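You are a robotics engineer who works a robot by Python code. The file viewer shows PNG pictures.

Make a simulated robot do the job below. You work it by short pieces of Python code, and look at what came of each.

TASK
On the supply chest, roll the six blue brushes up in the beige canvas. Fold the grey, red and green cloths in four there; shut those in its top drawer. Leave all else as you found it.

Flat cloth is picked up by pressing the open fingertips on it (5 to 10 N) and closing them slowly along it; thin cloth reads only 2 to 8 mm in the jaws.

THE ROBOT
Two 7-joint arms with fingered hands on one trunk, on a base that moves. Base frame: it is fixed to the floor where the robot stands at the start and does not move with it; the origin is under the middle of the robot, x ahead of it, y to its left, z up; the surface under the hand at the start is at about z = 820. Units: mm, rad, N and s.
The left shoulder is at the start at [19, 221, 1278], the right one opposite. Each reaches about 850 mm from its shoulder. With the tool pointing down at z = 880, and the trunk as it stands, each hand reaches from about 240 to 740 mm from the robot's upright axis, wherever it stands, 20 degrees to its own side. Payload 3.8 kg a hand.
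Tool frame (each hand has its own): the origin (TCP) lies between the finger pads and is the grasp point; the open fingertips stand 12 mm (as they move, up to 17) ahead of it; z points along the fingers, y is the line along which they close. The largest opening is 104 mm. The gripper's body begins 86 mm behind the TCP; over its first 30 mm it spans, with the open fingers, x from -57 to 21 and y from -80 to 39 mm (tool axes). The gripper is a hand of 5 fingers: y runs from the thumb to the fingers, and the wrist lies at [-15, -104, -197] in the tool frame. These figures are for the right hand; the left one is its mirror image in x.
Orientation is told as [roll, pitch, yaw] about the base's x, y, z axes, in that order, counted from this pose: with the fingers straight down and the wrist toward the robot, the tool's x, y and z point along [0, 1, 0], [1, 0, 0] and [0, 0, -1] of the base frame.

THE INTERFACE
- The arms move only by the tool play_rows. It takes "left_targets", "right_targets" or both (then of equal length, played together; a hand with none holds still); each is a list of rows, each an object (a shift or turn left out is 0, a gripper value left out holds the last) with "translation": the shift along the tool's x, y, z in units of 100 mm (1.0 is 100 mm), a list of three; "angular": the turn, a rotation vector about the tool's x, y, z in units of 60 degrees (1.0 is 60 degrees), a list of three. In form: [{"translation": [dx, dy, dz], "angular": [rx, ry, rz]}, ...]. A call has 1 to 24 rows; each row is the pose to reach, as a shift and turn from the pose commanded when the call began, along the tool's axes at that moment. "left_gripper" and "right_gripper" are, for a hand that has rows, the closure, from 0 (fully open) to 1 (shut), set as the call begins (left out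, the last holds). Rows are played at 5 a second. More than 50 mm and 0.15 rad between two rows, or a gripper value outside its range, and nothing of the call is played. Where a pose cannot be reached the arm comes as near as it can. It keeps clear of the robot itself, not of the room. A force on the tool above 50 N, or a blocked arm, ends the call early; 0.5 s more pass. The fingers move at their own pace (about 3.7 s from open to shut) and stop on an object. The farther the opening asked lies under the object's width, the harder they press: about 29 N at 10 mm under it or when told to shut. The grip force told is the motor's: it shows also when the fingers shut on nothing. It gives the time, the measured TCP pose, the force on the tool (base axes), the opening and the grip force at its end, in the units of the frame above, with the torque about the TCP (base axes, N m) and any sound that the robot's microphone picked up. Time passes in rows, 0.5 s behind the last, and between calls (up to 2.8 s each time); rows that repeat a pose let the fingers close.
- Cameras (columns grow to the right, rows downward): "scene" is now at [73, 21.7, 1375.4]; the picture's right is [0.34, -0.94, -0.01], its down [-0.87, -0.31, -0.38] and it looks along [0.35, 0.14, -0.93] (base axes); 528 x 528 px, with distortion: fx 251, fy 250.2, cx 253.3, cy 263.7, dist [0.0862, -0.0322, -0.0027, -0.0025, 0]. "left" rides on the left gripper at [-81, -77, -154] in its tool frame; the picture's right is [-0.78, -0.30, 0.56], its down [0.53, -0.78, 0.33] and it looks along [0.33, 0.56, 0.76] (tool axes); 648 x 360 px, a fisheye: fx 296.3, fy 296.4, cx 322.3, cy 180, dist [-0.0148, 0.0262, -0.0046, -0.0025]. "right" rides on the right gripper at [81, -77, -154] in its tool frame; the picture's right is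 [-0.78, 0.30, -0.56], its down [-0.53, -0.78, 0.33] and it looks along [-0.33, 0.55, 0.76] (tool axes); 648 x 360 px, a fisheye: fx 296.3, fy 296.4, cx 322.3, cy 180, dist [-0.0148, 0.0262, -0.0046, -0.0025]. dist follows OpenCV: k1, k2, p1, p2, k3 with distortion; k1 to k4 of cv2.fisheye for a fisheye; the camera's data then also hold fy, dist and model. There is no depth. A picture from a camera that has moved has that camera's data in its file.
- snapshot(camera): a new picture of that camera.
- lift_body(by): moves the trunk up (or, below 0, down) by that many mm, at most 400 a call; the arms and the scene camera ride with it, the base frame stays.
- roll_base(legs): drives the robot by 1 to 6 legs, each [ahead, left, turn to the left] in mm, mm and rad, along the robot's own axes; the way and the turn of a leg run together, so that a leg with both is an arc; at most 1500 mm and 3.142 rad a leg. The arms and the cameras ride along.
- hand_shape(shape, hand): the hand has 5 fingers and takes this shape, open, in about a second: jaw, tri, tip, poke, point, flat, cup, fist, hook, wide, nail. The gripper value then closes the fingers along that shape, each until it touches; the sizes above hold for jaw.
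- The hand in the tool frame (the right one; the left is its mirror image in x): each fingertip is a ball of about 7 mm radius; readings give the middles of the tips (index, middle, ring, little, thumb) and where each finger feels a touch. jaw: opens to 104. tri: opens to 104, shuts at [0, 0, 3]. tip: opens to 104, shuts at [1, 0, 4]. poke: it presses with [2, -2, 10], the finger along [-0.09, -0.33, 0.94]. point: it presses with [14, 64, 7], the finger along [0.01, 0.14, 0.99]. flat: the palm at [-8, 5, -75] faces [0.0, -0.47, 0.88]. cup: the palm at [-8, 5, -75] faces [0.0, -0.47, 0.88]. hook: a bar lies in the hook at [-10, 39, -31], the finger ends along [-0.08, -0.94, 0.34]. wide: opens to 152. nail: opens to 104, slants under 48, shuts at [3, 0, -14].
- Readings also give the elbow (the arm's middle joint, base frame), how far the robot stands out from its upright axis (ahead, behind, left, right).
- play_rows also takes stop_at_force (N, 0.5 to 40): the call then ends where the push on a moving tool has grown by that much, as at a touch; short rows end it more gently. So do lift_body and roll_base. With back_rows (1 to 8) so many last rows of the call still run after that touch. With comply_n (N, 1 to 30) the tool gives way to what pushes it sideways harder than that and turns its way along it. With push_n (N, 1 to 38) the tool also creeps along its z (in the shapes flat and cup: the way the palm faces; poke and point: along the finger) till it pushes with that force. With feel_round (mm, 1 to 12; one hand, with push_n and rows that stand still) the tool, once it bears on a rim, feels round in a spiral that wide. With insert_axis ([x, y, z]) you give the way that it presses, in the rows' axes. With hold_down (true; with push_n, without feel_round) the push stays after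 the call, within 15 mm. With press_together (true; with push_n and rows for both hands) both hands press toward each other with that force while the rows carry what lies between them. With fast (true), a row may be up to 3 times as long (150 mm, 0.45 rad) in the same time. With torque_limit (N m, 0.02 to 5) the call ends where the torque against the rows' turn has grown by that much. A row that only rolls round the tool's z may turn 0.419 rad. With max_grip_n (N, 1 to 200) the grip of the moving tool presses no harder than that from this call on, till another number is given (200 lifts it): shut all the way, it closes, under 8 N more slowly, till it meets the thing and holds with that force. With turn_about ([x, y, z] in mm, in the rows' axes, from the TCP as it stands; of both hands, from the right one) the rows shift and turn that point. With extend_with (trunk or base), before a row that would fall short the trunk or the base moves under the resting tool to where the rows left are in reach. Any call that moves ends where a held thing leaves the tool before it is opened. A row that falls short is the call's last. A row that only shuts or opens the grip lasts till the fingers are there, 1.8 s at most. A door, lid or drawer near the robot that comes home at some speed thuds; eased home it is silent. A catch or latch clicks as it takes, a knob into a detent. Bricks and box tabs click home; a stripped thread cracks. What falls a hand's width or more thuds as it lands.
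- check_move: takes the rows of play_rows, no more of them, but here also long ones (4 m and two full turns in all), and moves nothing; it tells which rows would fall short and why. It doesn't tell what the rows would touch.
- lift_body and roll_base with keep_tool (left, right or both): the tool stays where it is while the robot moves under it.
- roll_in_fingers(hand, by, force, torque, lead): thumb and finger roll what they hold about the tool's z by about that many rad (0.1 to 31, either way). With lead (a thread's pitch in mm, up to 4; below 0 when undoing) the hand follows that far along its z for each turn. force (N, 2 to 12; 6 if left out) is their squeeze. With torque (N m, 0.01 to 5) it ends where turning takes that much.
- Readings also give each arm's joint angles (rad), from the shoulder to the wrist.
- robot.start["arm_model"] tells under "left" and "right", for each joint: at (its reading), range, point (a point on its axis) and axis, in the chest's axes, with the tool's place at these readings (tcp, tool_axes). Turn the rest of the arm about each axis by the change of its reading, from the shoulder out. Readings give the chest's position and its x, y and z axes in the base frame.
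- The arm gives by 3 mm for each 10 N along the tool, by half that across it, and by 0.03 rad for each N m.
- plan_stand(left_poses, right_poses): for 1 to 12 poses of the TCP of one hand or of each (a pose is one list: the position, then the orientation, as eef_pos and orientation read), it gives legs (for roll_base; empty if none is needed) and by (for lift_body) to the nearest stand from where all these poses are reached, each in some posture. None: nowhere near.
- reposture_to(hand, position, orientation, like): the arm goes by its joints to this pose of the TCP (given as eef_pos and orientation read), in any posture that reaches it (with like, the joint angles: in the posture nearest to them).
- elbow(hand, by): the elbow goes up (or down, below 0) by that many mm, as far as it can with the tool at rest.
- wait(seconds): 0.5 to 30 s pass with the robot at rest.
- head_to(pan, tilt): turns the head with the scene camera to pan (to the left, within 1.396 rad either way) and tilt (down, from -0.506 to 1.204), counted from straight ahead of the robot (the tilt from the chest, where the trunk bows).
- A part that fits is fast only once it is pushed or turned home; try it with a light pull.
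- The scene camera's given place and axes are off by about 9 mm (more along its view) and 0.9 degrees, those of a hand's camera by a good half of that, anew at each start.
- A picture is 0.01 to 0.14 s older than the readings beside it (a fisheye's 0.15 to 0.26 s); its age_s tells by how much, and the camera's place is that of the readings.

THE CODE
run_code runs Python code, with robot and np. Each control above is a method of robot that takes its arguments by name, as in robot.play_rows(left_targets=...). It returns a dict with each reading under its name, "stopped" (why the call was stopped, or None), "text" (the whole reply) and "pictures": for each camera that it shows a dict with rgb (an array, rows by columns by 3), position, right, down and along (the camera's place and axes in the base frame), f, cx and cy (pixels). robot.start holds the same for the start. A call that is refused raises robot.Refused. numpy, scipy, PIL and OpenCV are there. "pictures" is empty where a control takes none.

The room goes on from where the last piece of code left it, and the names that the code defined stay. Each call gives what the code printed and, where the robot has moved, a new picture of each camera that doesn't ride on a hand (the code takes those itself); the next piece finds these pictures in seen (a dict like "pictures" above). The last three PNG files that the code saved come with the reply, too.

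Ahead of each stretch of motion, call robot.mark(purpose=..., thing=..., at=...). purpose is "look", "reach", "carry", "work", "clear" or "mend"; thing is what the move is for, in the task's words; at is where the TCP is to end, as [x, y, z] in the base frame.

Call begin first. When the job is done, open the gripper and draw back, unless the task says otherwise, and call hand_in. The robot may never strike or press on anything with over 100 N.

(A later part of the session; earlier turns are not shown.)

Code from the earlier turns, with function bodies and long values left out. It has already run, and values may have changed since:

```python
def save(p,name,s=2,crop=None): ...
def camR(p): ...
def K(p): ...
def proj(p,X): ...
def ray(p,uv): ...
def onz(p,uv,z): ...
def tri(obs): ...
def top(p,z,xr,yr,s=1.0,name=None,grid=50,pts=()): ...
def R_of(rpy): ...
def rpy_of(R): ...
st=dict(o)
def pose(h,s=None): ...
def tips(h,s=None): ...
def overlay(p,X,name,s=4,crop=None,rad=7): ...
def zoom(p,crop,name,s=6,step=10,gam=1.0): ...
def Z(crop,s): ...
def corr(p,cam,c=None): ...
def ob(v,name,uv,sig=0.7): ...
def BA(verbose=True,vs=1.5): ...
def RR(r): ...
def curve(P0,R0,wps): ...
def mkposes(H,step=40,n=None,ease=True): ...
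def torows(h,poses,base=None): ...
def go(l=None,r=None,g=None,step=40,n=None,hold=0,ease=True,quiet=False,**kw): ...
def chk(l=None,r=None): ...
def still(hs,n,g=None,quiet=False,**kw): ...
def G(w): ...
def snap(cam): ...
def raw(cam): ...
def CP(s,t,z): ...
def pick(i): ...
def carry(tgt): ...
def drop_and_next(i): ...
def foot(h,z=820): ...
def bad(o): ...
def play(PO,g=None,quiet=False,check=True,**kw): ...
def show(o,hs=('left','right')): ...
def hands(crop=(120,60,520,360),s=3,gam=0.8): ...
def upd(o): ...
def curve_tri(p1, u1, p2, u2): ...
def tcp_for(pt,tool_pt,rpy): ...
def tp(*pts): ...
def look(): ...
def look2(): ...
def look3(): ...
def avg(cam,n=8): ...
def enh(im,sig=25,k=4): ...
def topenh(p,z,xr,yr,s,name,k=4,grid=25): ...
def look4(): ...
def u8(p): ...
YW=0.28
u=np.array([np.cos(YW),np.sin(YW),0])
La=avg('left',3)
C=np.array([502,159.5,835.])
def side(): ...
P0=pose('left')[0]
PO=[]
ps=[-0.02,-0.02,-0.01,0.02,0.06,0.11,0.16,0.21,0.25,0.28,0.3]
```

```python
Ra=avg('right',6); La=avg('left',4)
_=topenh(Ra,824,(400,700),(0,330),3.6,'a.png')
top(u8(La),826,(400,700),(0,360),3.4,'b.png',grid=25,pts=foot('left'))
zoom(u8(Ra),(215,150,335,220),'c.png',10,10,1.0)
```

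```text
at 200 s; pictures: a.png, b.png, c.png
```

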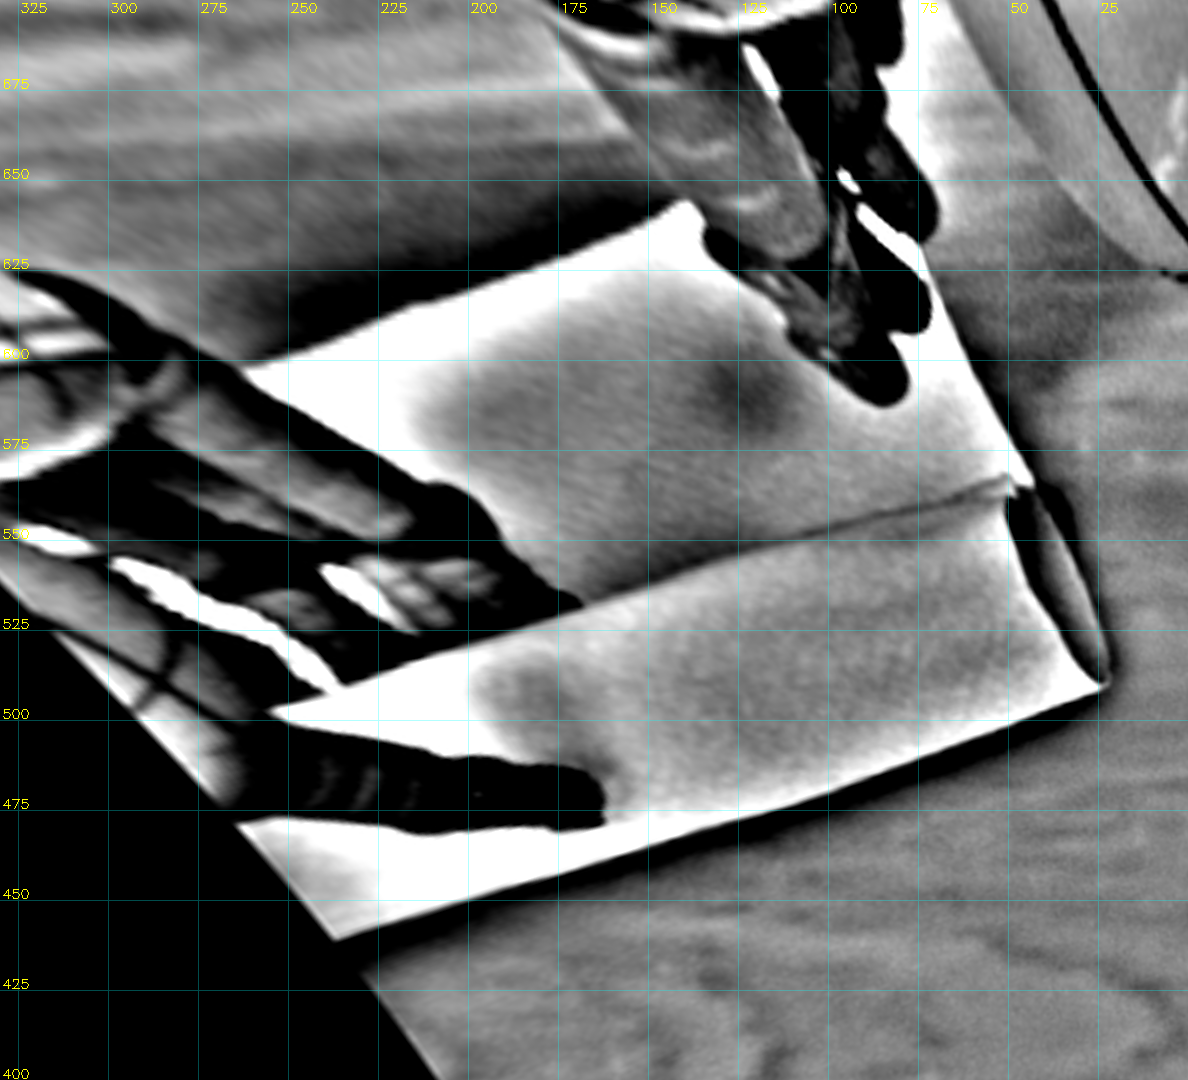

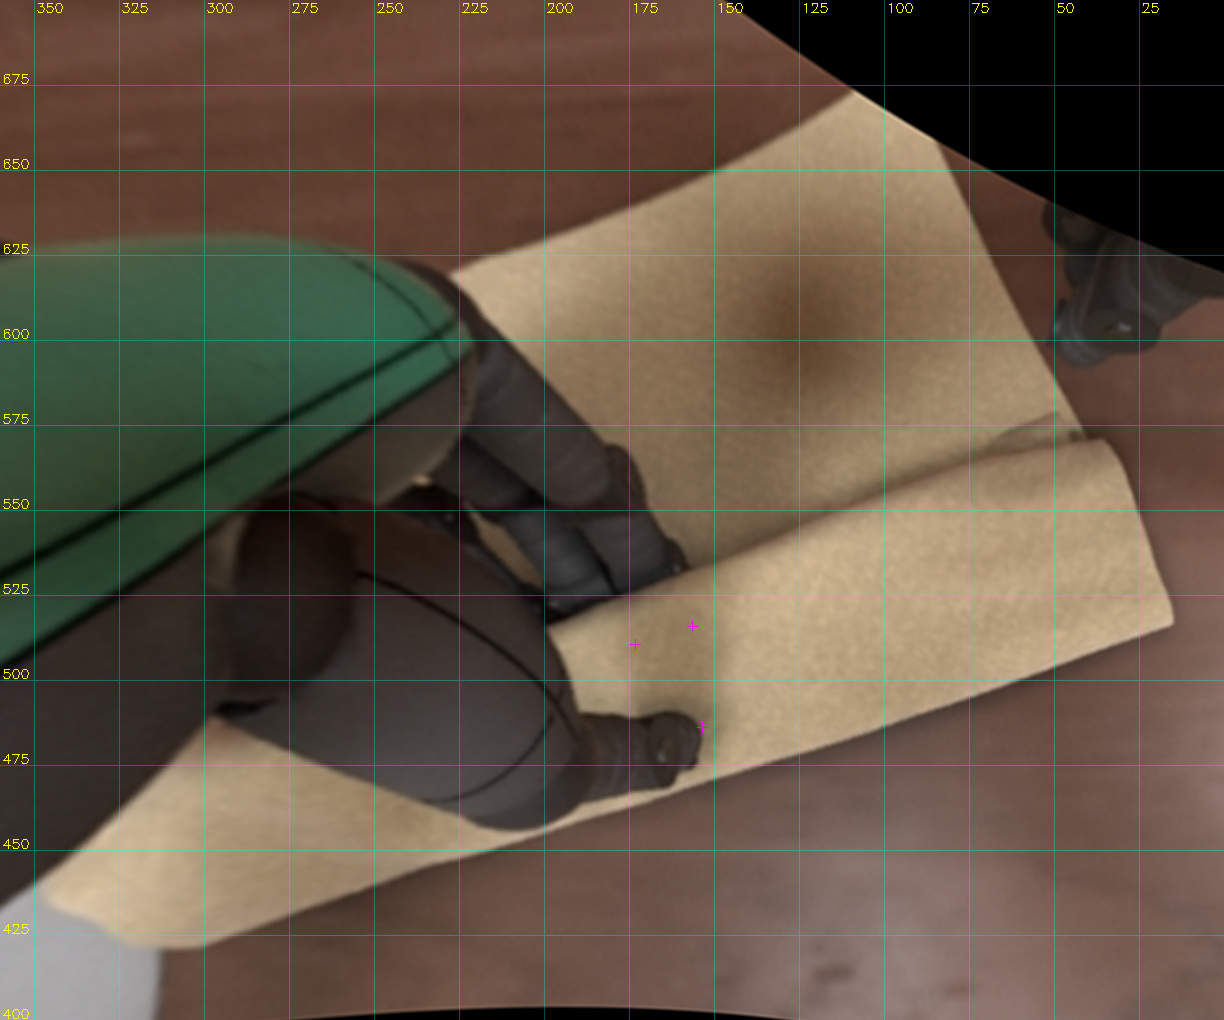

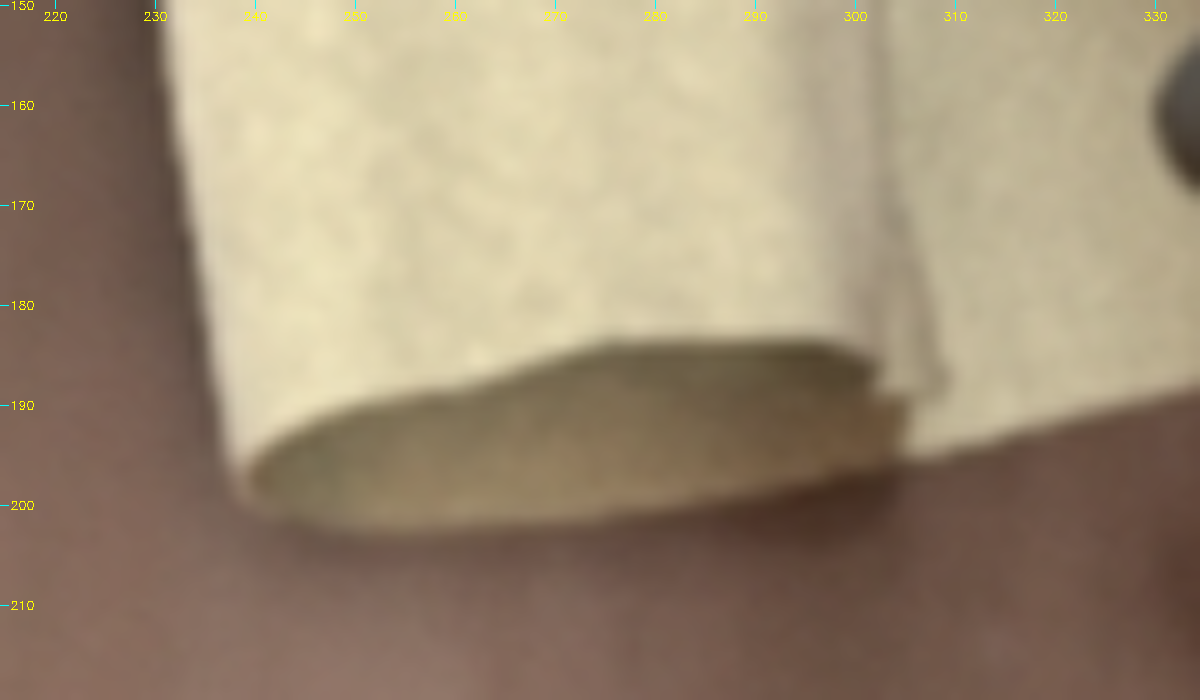

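```python
P0=pose('left')[0]
robot.mark(purpose='clear',thing='beige canvas',at=[560,280,900])
o=go(l=[(P0+u*8+[0,0,1],[0,0.22,YW]),(P0+u*18+[0,0,3],[0,0.12,YW]),(P0+u*24+[0,0,24],[0,0.05,YW]),([560,280,895],[0,0,0.33])],g=G(44),step=14)
S=avg('scene',3); La=avg('left',3); Ra=avg('right',3)
top(u8(S),824,(380,740),(-30,400),2.8,'a.png',grid=25)
top(u8(La),823,(400,720),(60,420),3.2,'b.png',grid=25,pts=foot('left'))
zoom(u8(Ra),(120,0,420,240),'c.png',4,20,1.3)
```

```text
t 204.3 stopped: None
  left [560.4, 279.9, 894.3] [-0.003, 0.003, 0.326] F [0.2, -0.1, -0.5] w 42.7 ff 0.1
at 204 s; pictures: scene, a.png, b.png, c.png
```

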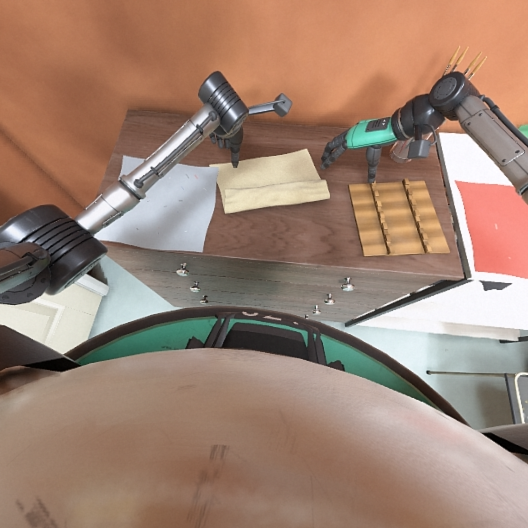

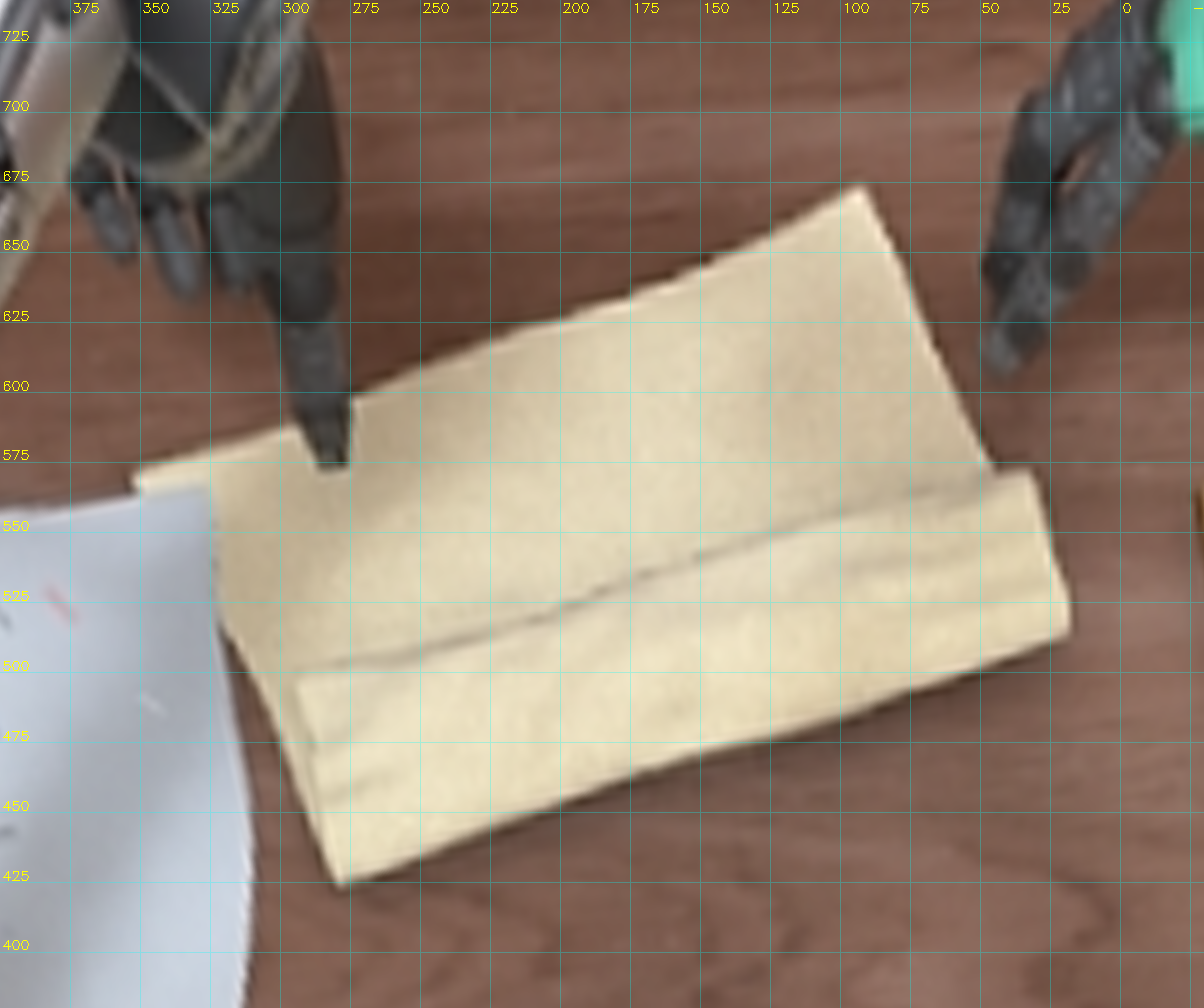

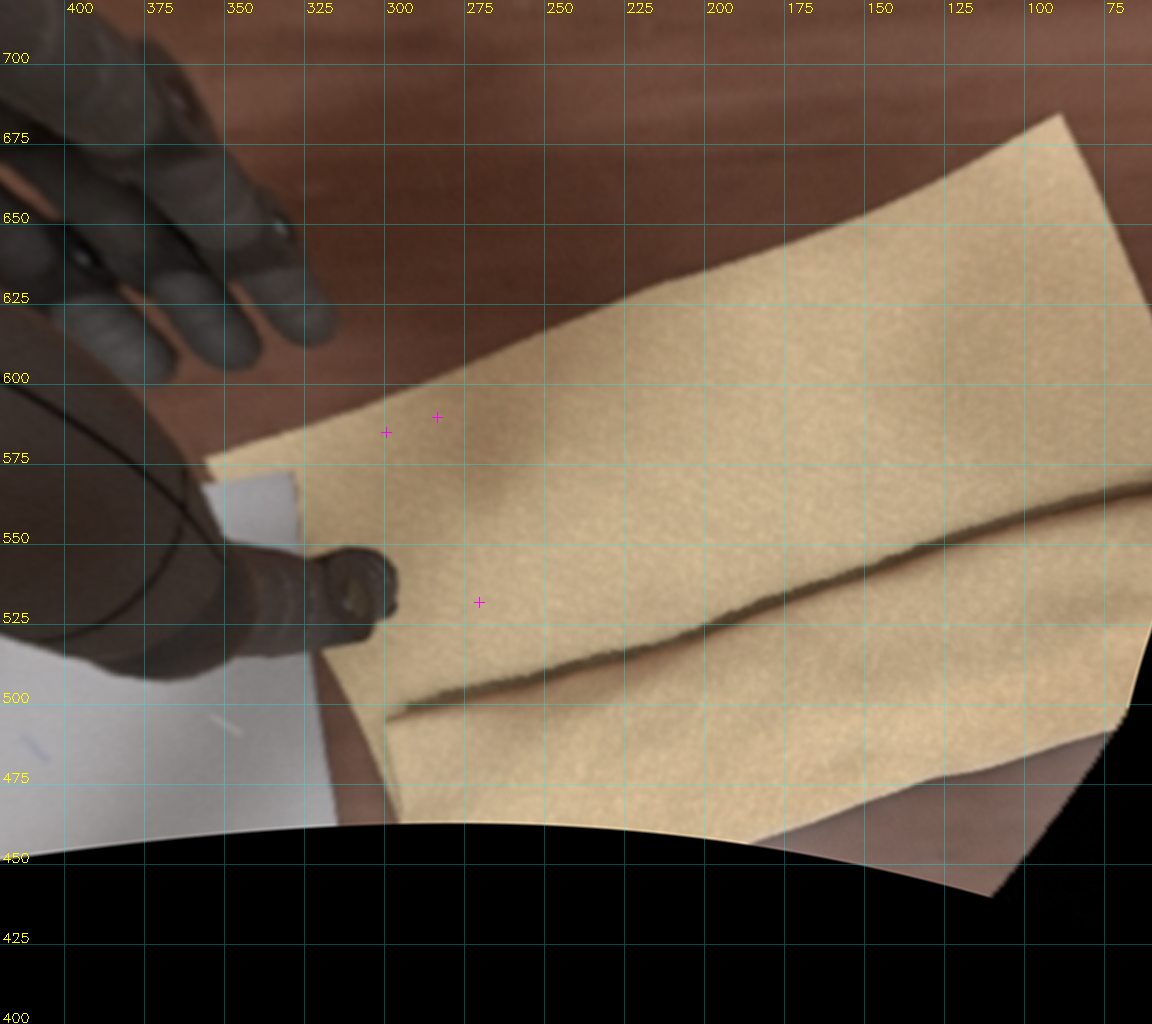

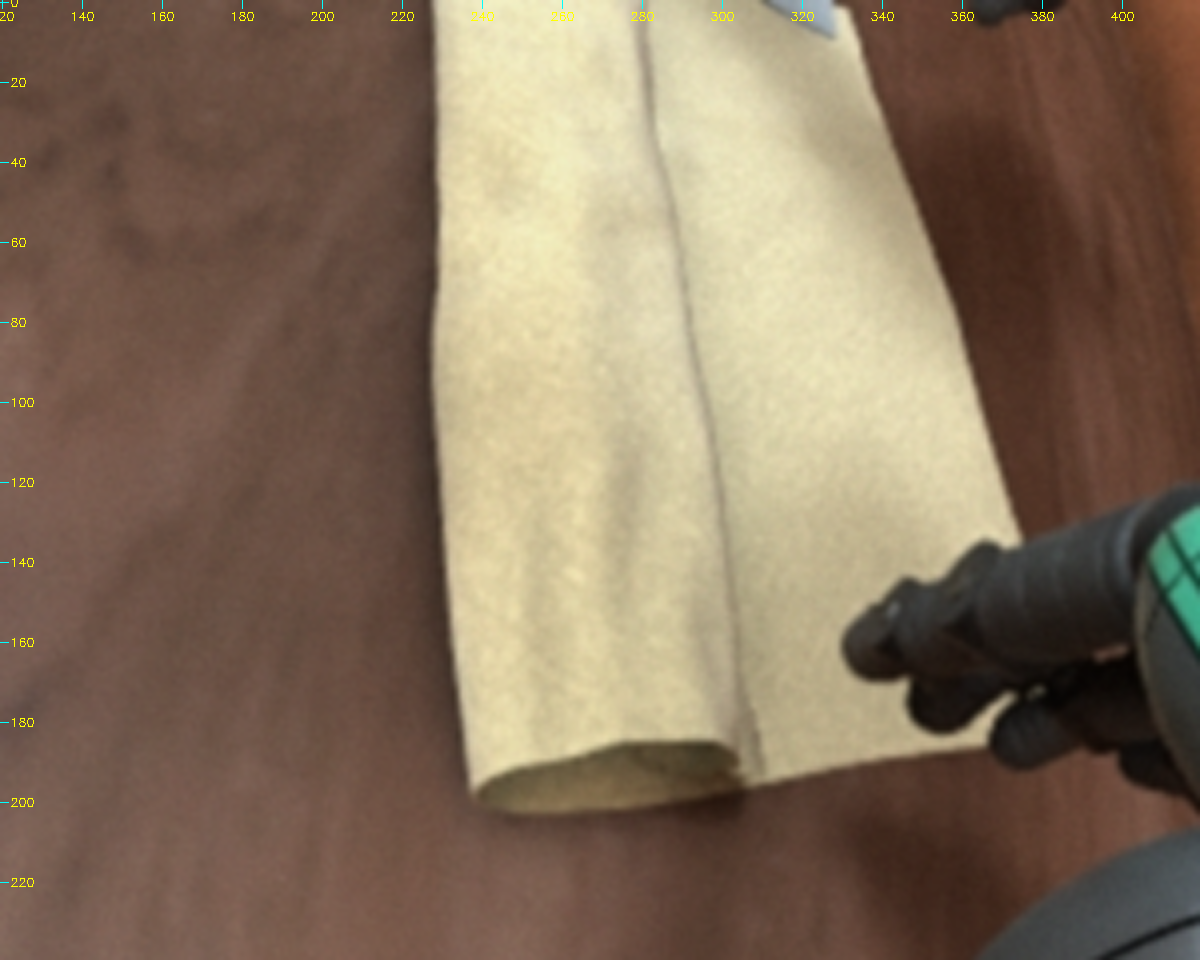

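```python
robot.mark(purpose='reach',thing='far edge of the beige canvas',at=[634,102,834])
o=go(l=[([570,330,900],[0,0,0.28]),([580,345,900],[0,0,0.25])],r=[([590,45,885],[0,0.015,0.85]),([634,102,862],[0,0.015,0.40])],g={'right':G(40),'left':G(40)},step=25)
Ra=avg('right',3)
top(u8(Ra),823,(540,720),(0,200),6,'a.png',grid=10,pts=foot('right'))
print(tips('right').round(1))
```

```text
t 207.5 stopped: None
  left [579.5, 345.4, 900.8] [0.004, 0.0, 0.256] F [0.1, -0.1, -0.6] w 39.3 ff 0.1
  right [635.0, 101.8, 862.1] [-0.002, 0.019, 0.393] F [0.2, -0.3, 0.0] w 41.0 ff 0.1
[[657.7 118.  857.6]
 [663.5 102.9 857.3]
 [670.9  86.8 861.2]
 [678.3  72.7 873.9]
 [608.9  90.3 859.4]]
at 207 s; pictures: scene, a.png
```

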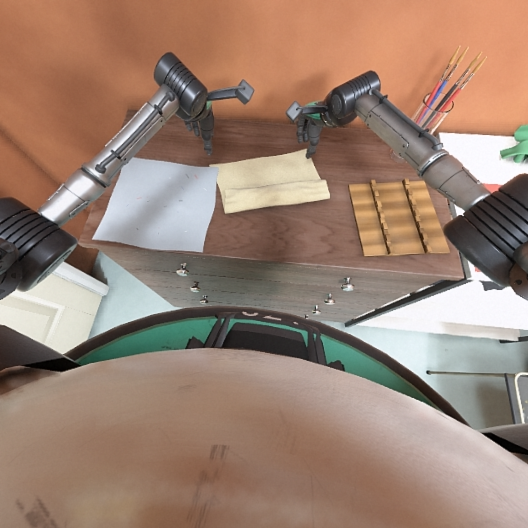

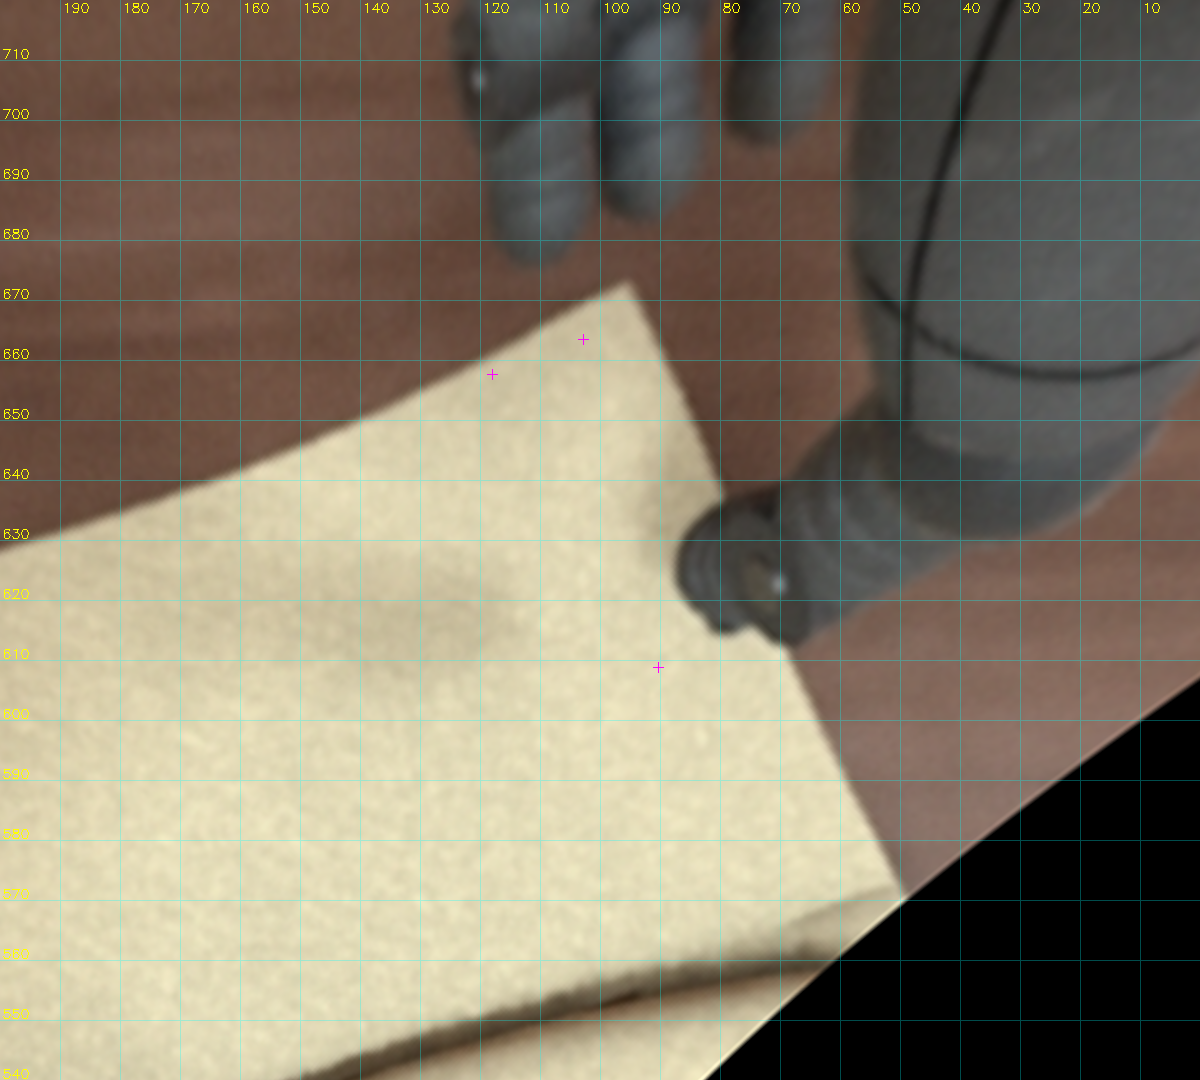

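```python
def pinch(hs,mg=7,pn=8,n=7):
    o=still(hs,4,push_n=pn,quiet=True)
    for h in hs: print(h,'pressed',st[h+'_eef_pos'],st[h+'_force'],st[h+'_torque'])
    o=still(hs,n,g=1,push_n=pn,max_grip_n=mg)
    return o
robot.mark(purpose='reach',thing='far edge of the beige canvas',at=[631,103,832])
go(r=[([631.5,103,834],[0,0.015,0.43])],step=10,quiet=True)
pinch(['right'])
zoom(raw('right'),(160,80,480,360),'a.png',4,20,1.0)
```

```text
right pressed [632.3, 103.2, 829.3] [0.2, -0.5, 8.3] [0.13, -0.04, 0.04]
t 213.3 stopped: None
  right [632.2, 103.7, 829.9] [-0.002, 0.01, 0.436] F [-2.3, -1.0, 9.6] w 0.0 ff 7.2
  * right_mean force [-1.77, -0.61, 7.76]
  * right_touch [None, None, None, None, [2.9, -14.9, 13.6]]
at 213 s; pictures: scene, a.png
```

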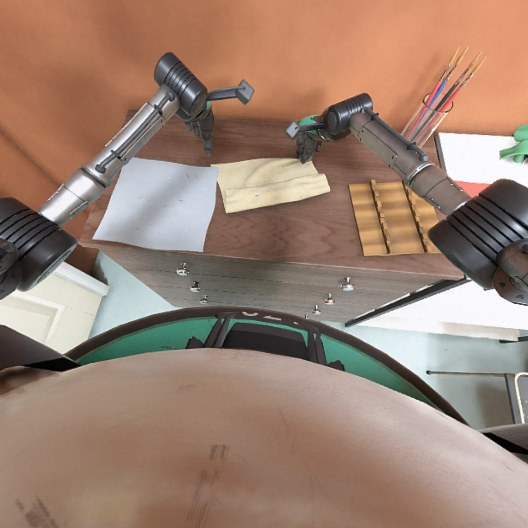

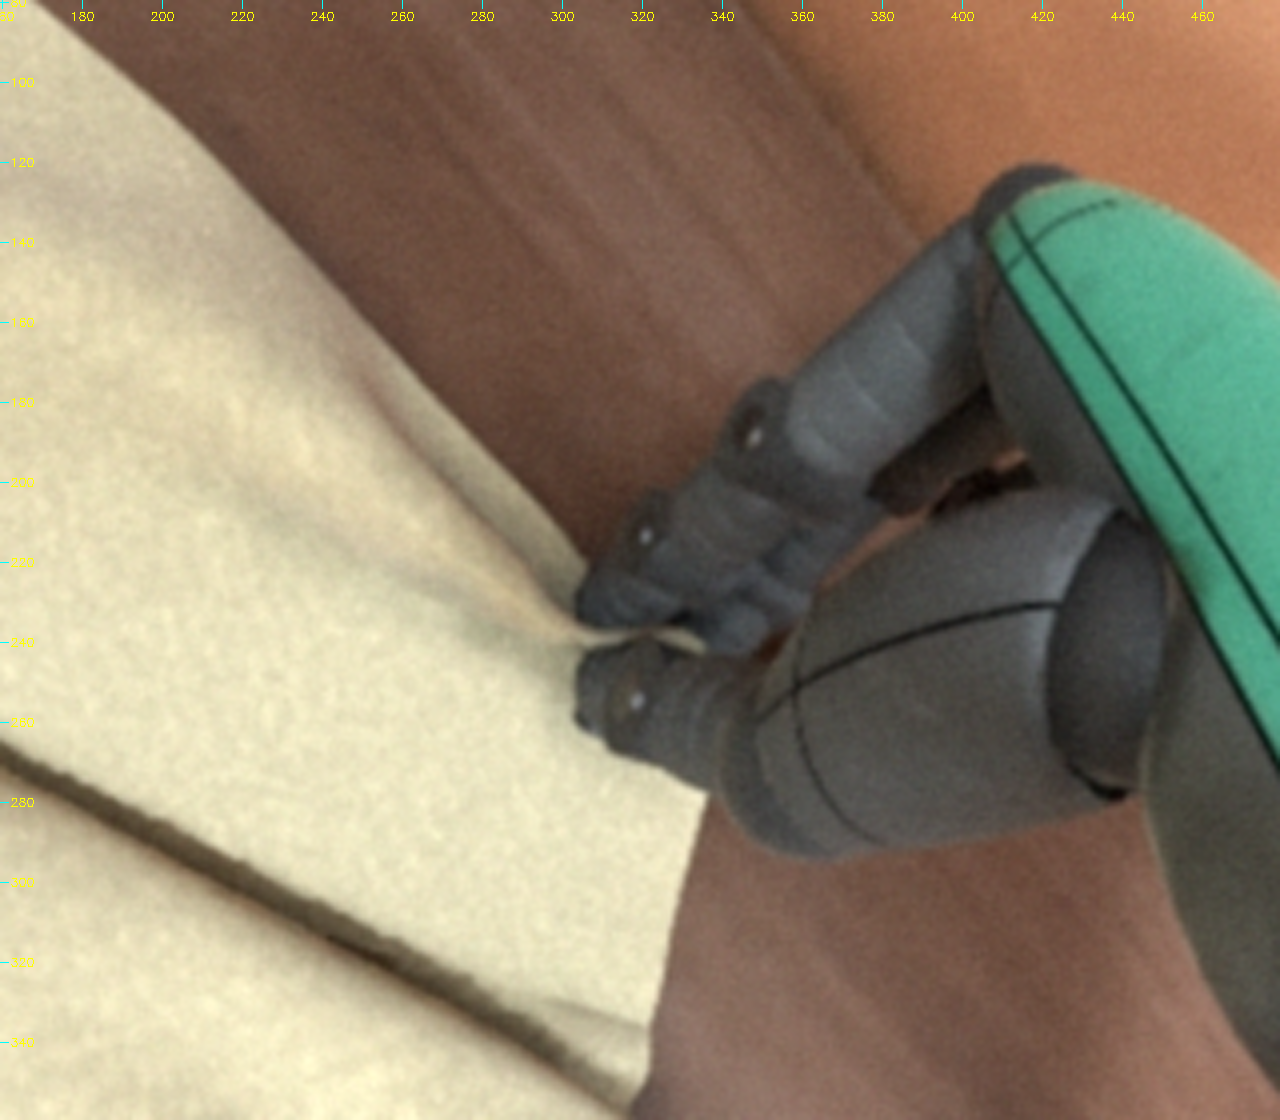

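```python
robot.mark(purpose='work',thing='beige canvas',at=[628,58,838])
go(r=[([632,101,838],[0,0.01,0.42]),([628,58,838],[0,0.01,0.22])],step=8)
S=avg('scene',3); La=avg('left',3)
top(u8(S),824,(380,740),(-50,400),2.7,'a.png',grid=25)
top(u8(La),823,(450,720),(120,420),4,'b.png',grid=25,pts=foot('left'))
```

```text
t 216.0 stopped: None
  right [627.2, 56.5, 832.6] [-0.002, 0.012, 0.217] F [0.1, -0.2, -0.5] w 0.0 ff 6.5
at 216 s; pictures: scene, a.png, b.png
```

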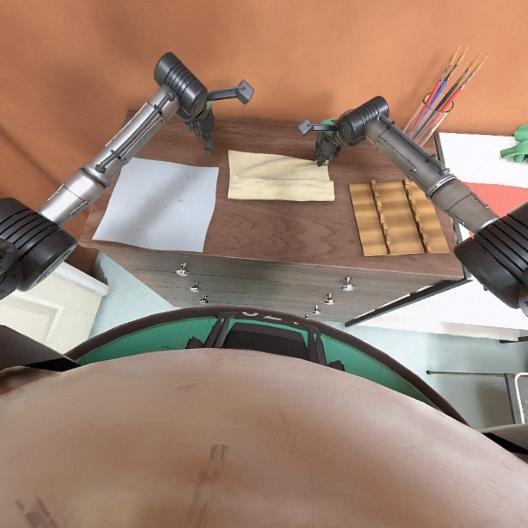

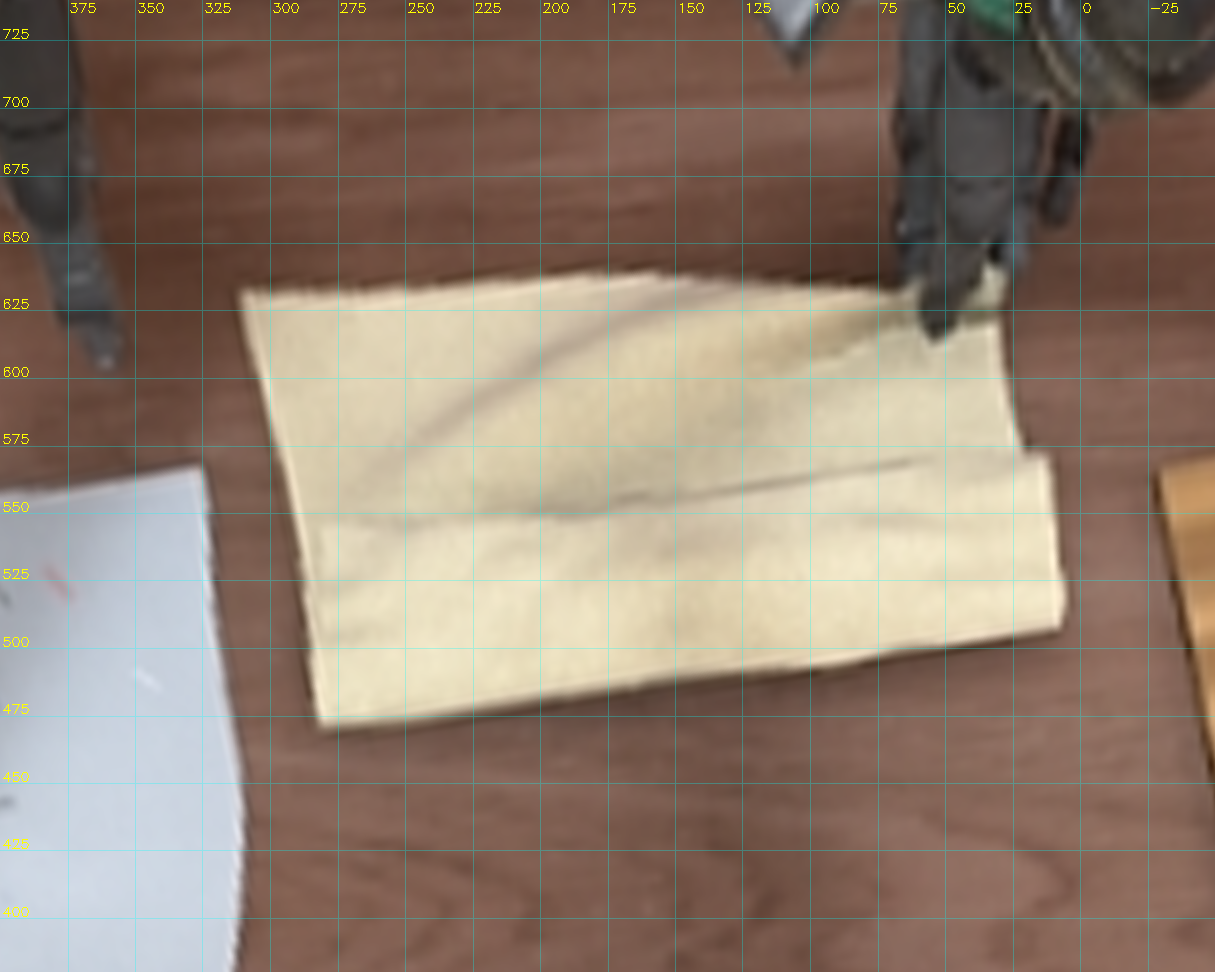

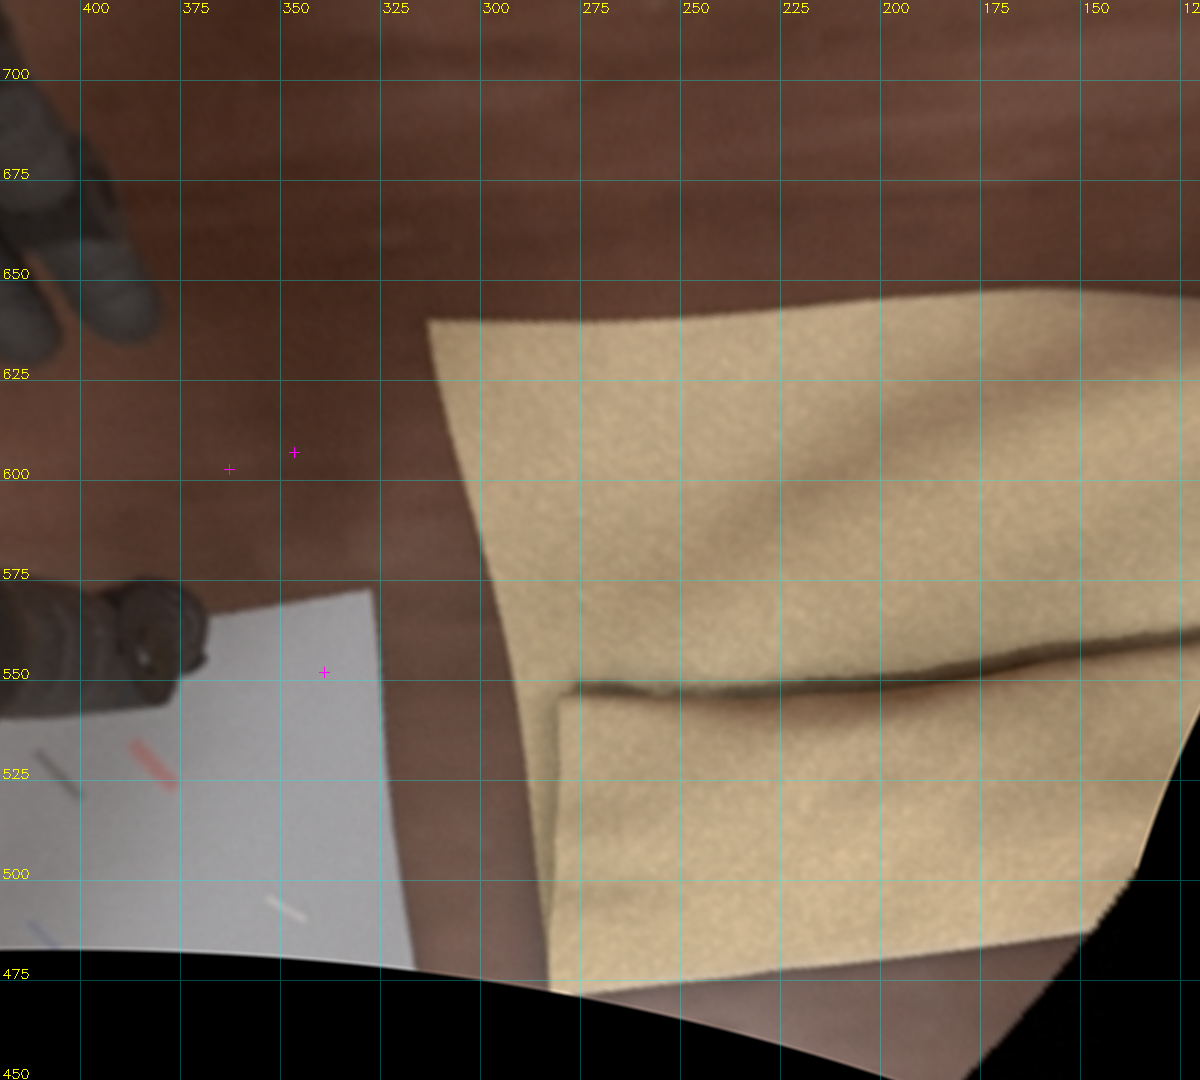

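```python
robot.mark(purpose='clear',thing='beige canvas',at=[590,-12,882])
o=still(['right'],7,g=G(40),push_n=3,quiet=True)
P0=pose('right')[0]
YW=0.12; u=np.array([np.cos(YW),np.sin(YW),0]); v=np.array([-u[1],u[0],0])
o=go(r=[(P0+[0,0,30],None),([605,10,880],[0,0,0.8]),([585,-14,882],[0,0,1.28])],l=[([580,335,895],[0,0,0.24]),([582,260,880],[0,0.03,0.18]),([582,172,862],[0,0.06,YW])],g={'left':G(16),'right':G(44)},step=25)
La=avg('left',3); Ra=avg('right',3)
top(u8(La),826,(440,700),(30,330),4,'a.png',grid=25,pts=foot('left'))
zoom(u8(Ra),(120,0,420,260),'b.png',4,20,1.3)
```

```text
t 222.2 stopped: None
  left [581.9, 171.8, 861.4] [0.0, 0.056, 0.118] F [0.1, 0.0, -0.2] w 17.4 ff 0.1
  right [584.6, -13.8, 879.1] [0.005, -0.004, 1.278] F [0.4, -0.3, -0.4] w 44.2 ff 0.0
at 222 s; pictures: scene, a.png, b.png
```

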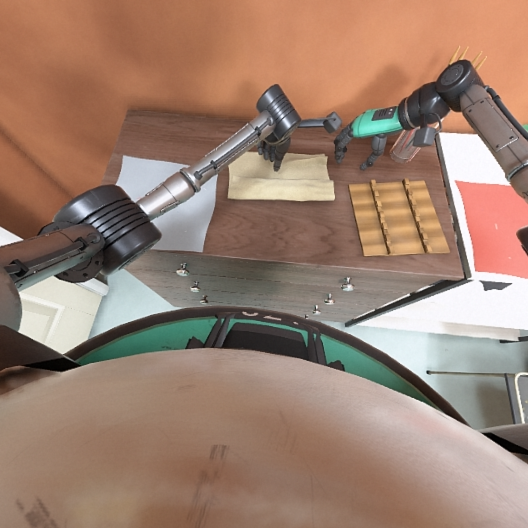

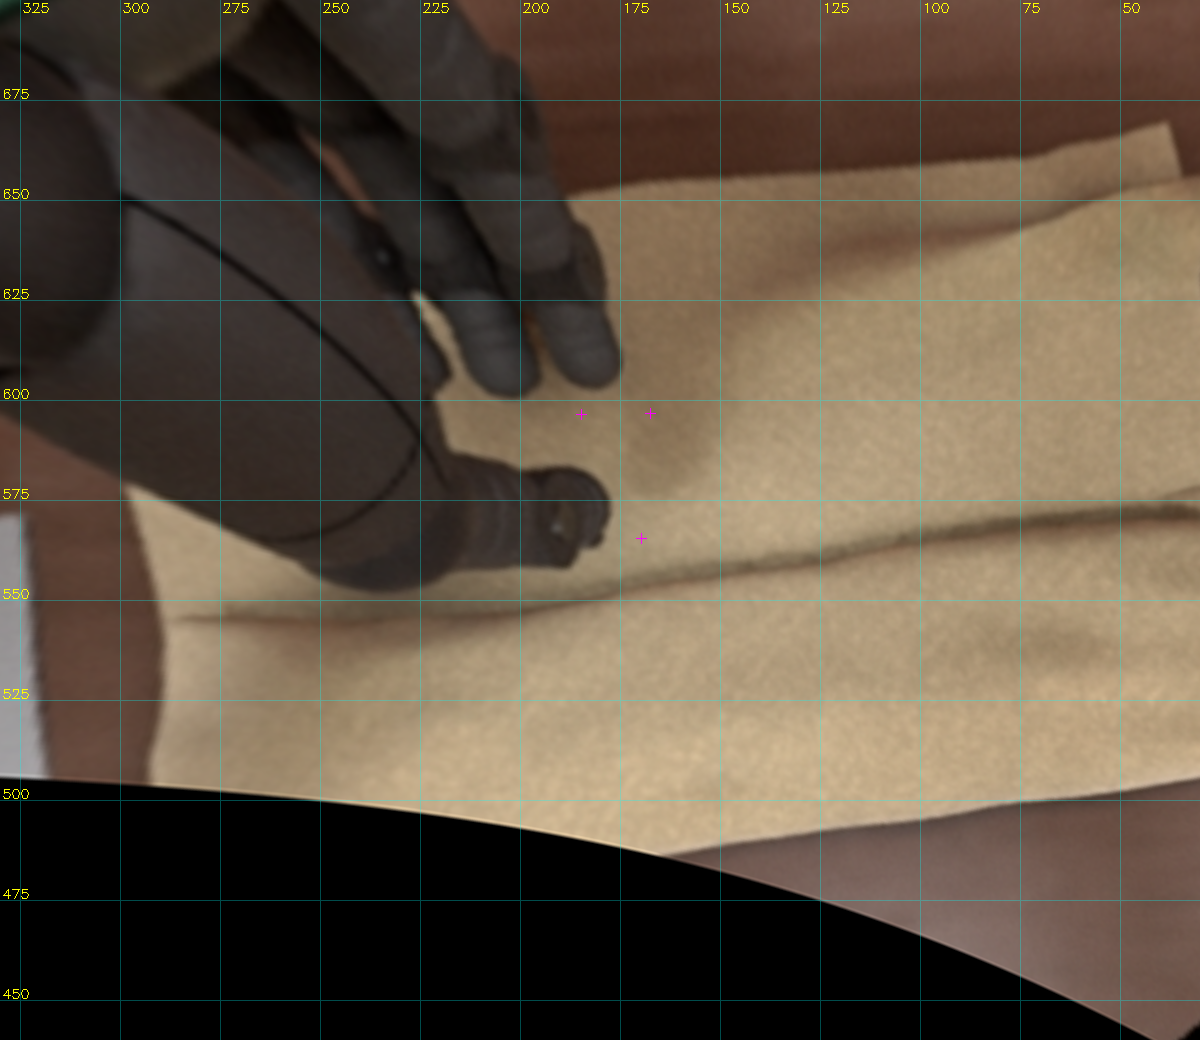

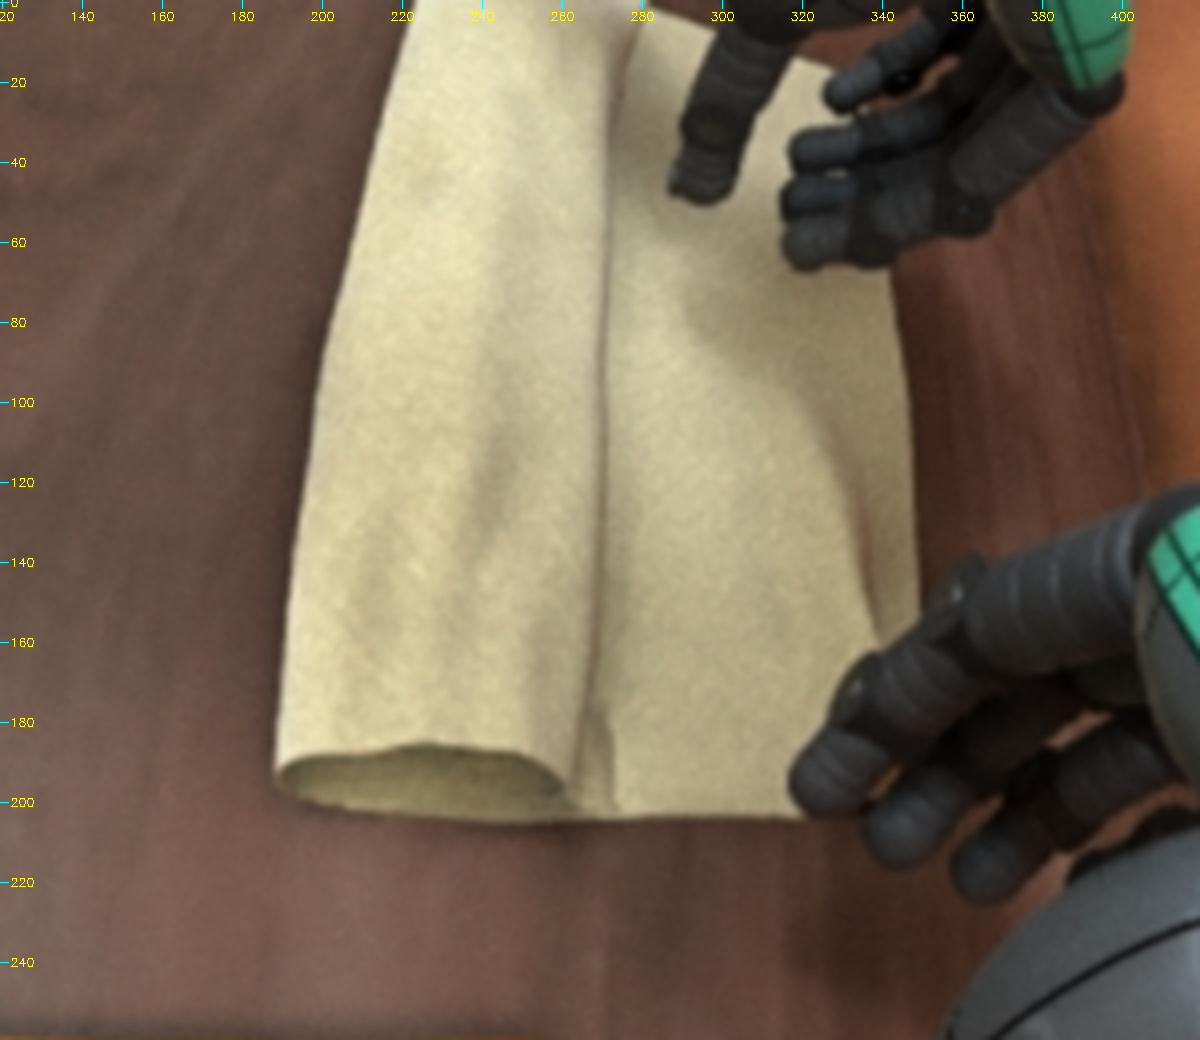

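```python
robot.mark(purpose='work',thing='roll the brushes up in the beige canvas',at=[563,167,834])
go(l=[([585,170,834],[0,0.06,YW])],step=10,quiet=True)
P0,R0=pose('left')
PO=[(P0,R0)]*3
play({'left':PO},push_n=3,quiet=True); show(st,('left',))
P0,R0=pose('left')
PO=[(P0-u*min(21,2.8*(i+1))+[0,0,0.06*min(21,2.8*(i+1))],R0) for i in range(9)]
play({'left':PO},g=G(59),push_n=3)
print(tips('left').round(1))
La=avg('left',3); Ra=avg('right',3)
top(u8(La),826,(440,700),(0,330),3.6,'a.png',grid=25,pts=foot('left'))
zoom(u8(Ra),(120,0,420,260),'b.png',4,20,1.3)
```

```text
t 224.3 stopped: None
  left [585.3, 169.5, 835.3] [-0.002, 0.061, 0.119] F [0.2, -0.3, 2.5] w 16.4 ff 0.1
  * left_mean force [0.22, 0.58, 2.87]
t 226.6 stopped: None
  left [564.2, 167.4, 836.3] [0.0, 0.061, 0.117] F [0.7, 0.4, 3.2] w 58.4 ff 0.0
[[600.3 165.4 829.8]
 [598.3 182.3 829.7]
 [598.  199.3 833.8]
 [598.7 214.4 845.8]
 [527.5 163.1 835.1]]
at 227 s; pictures: scene, a.png, b.png
```

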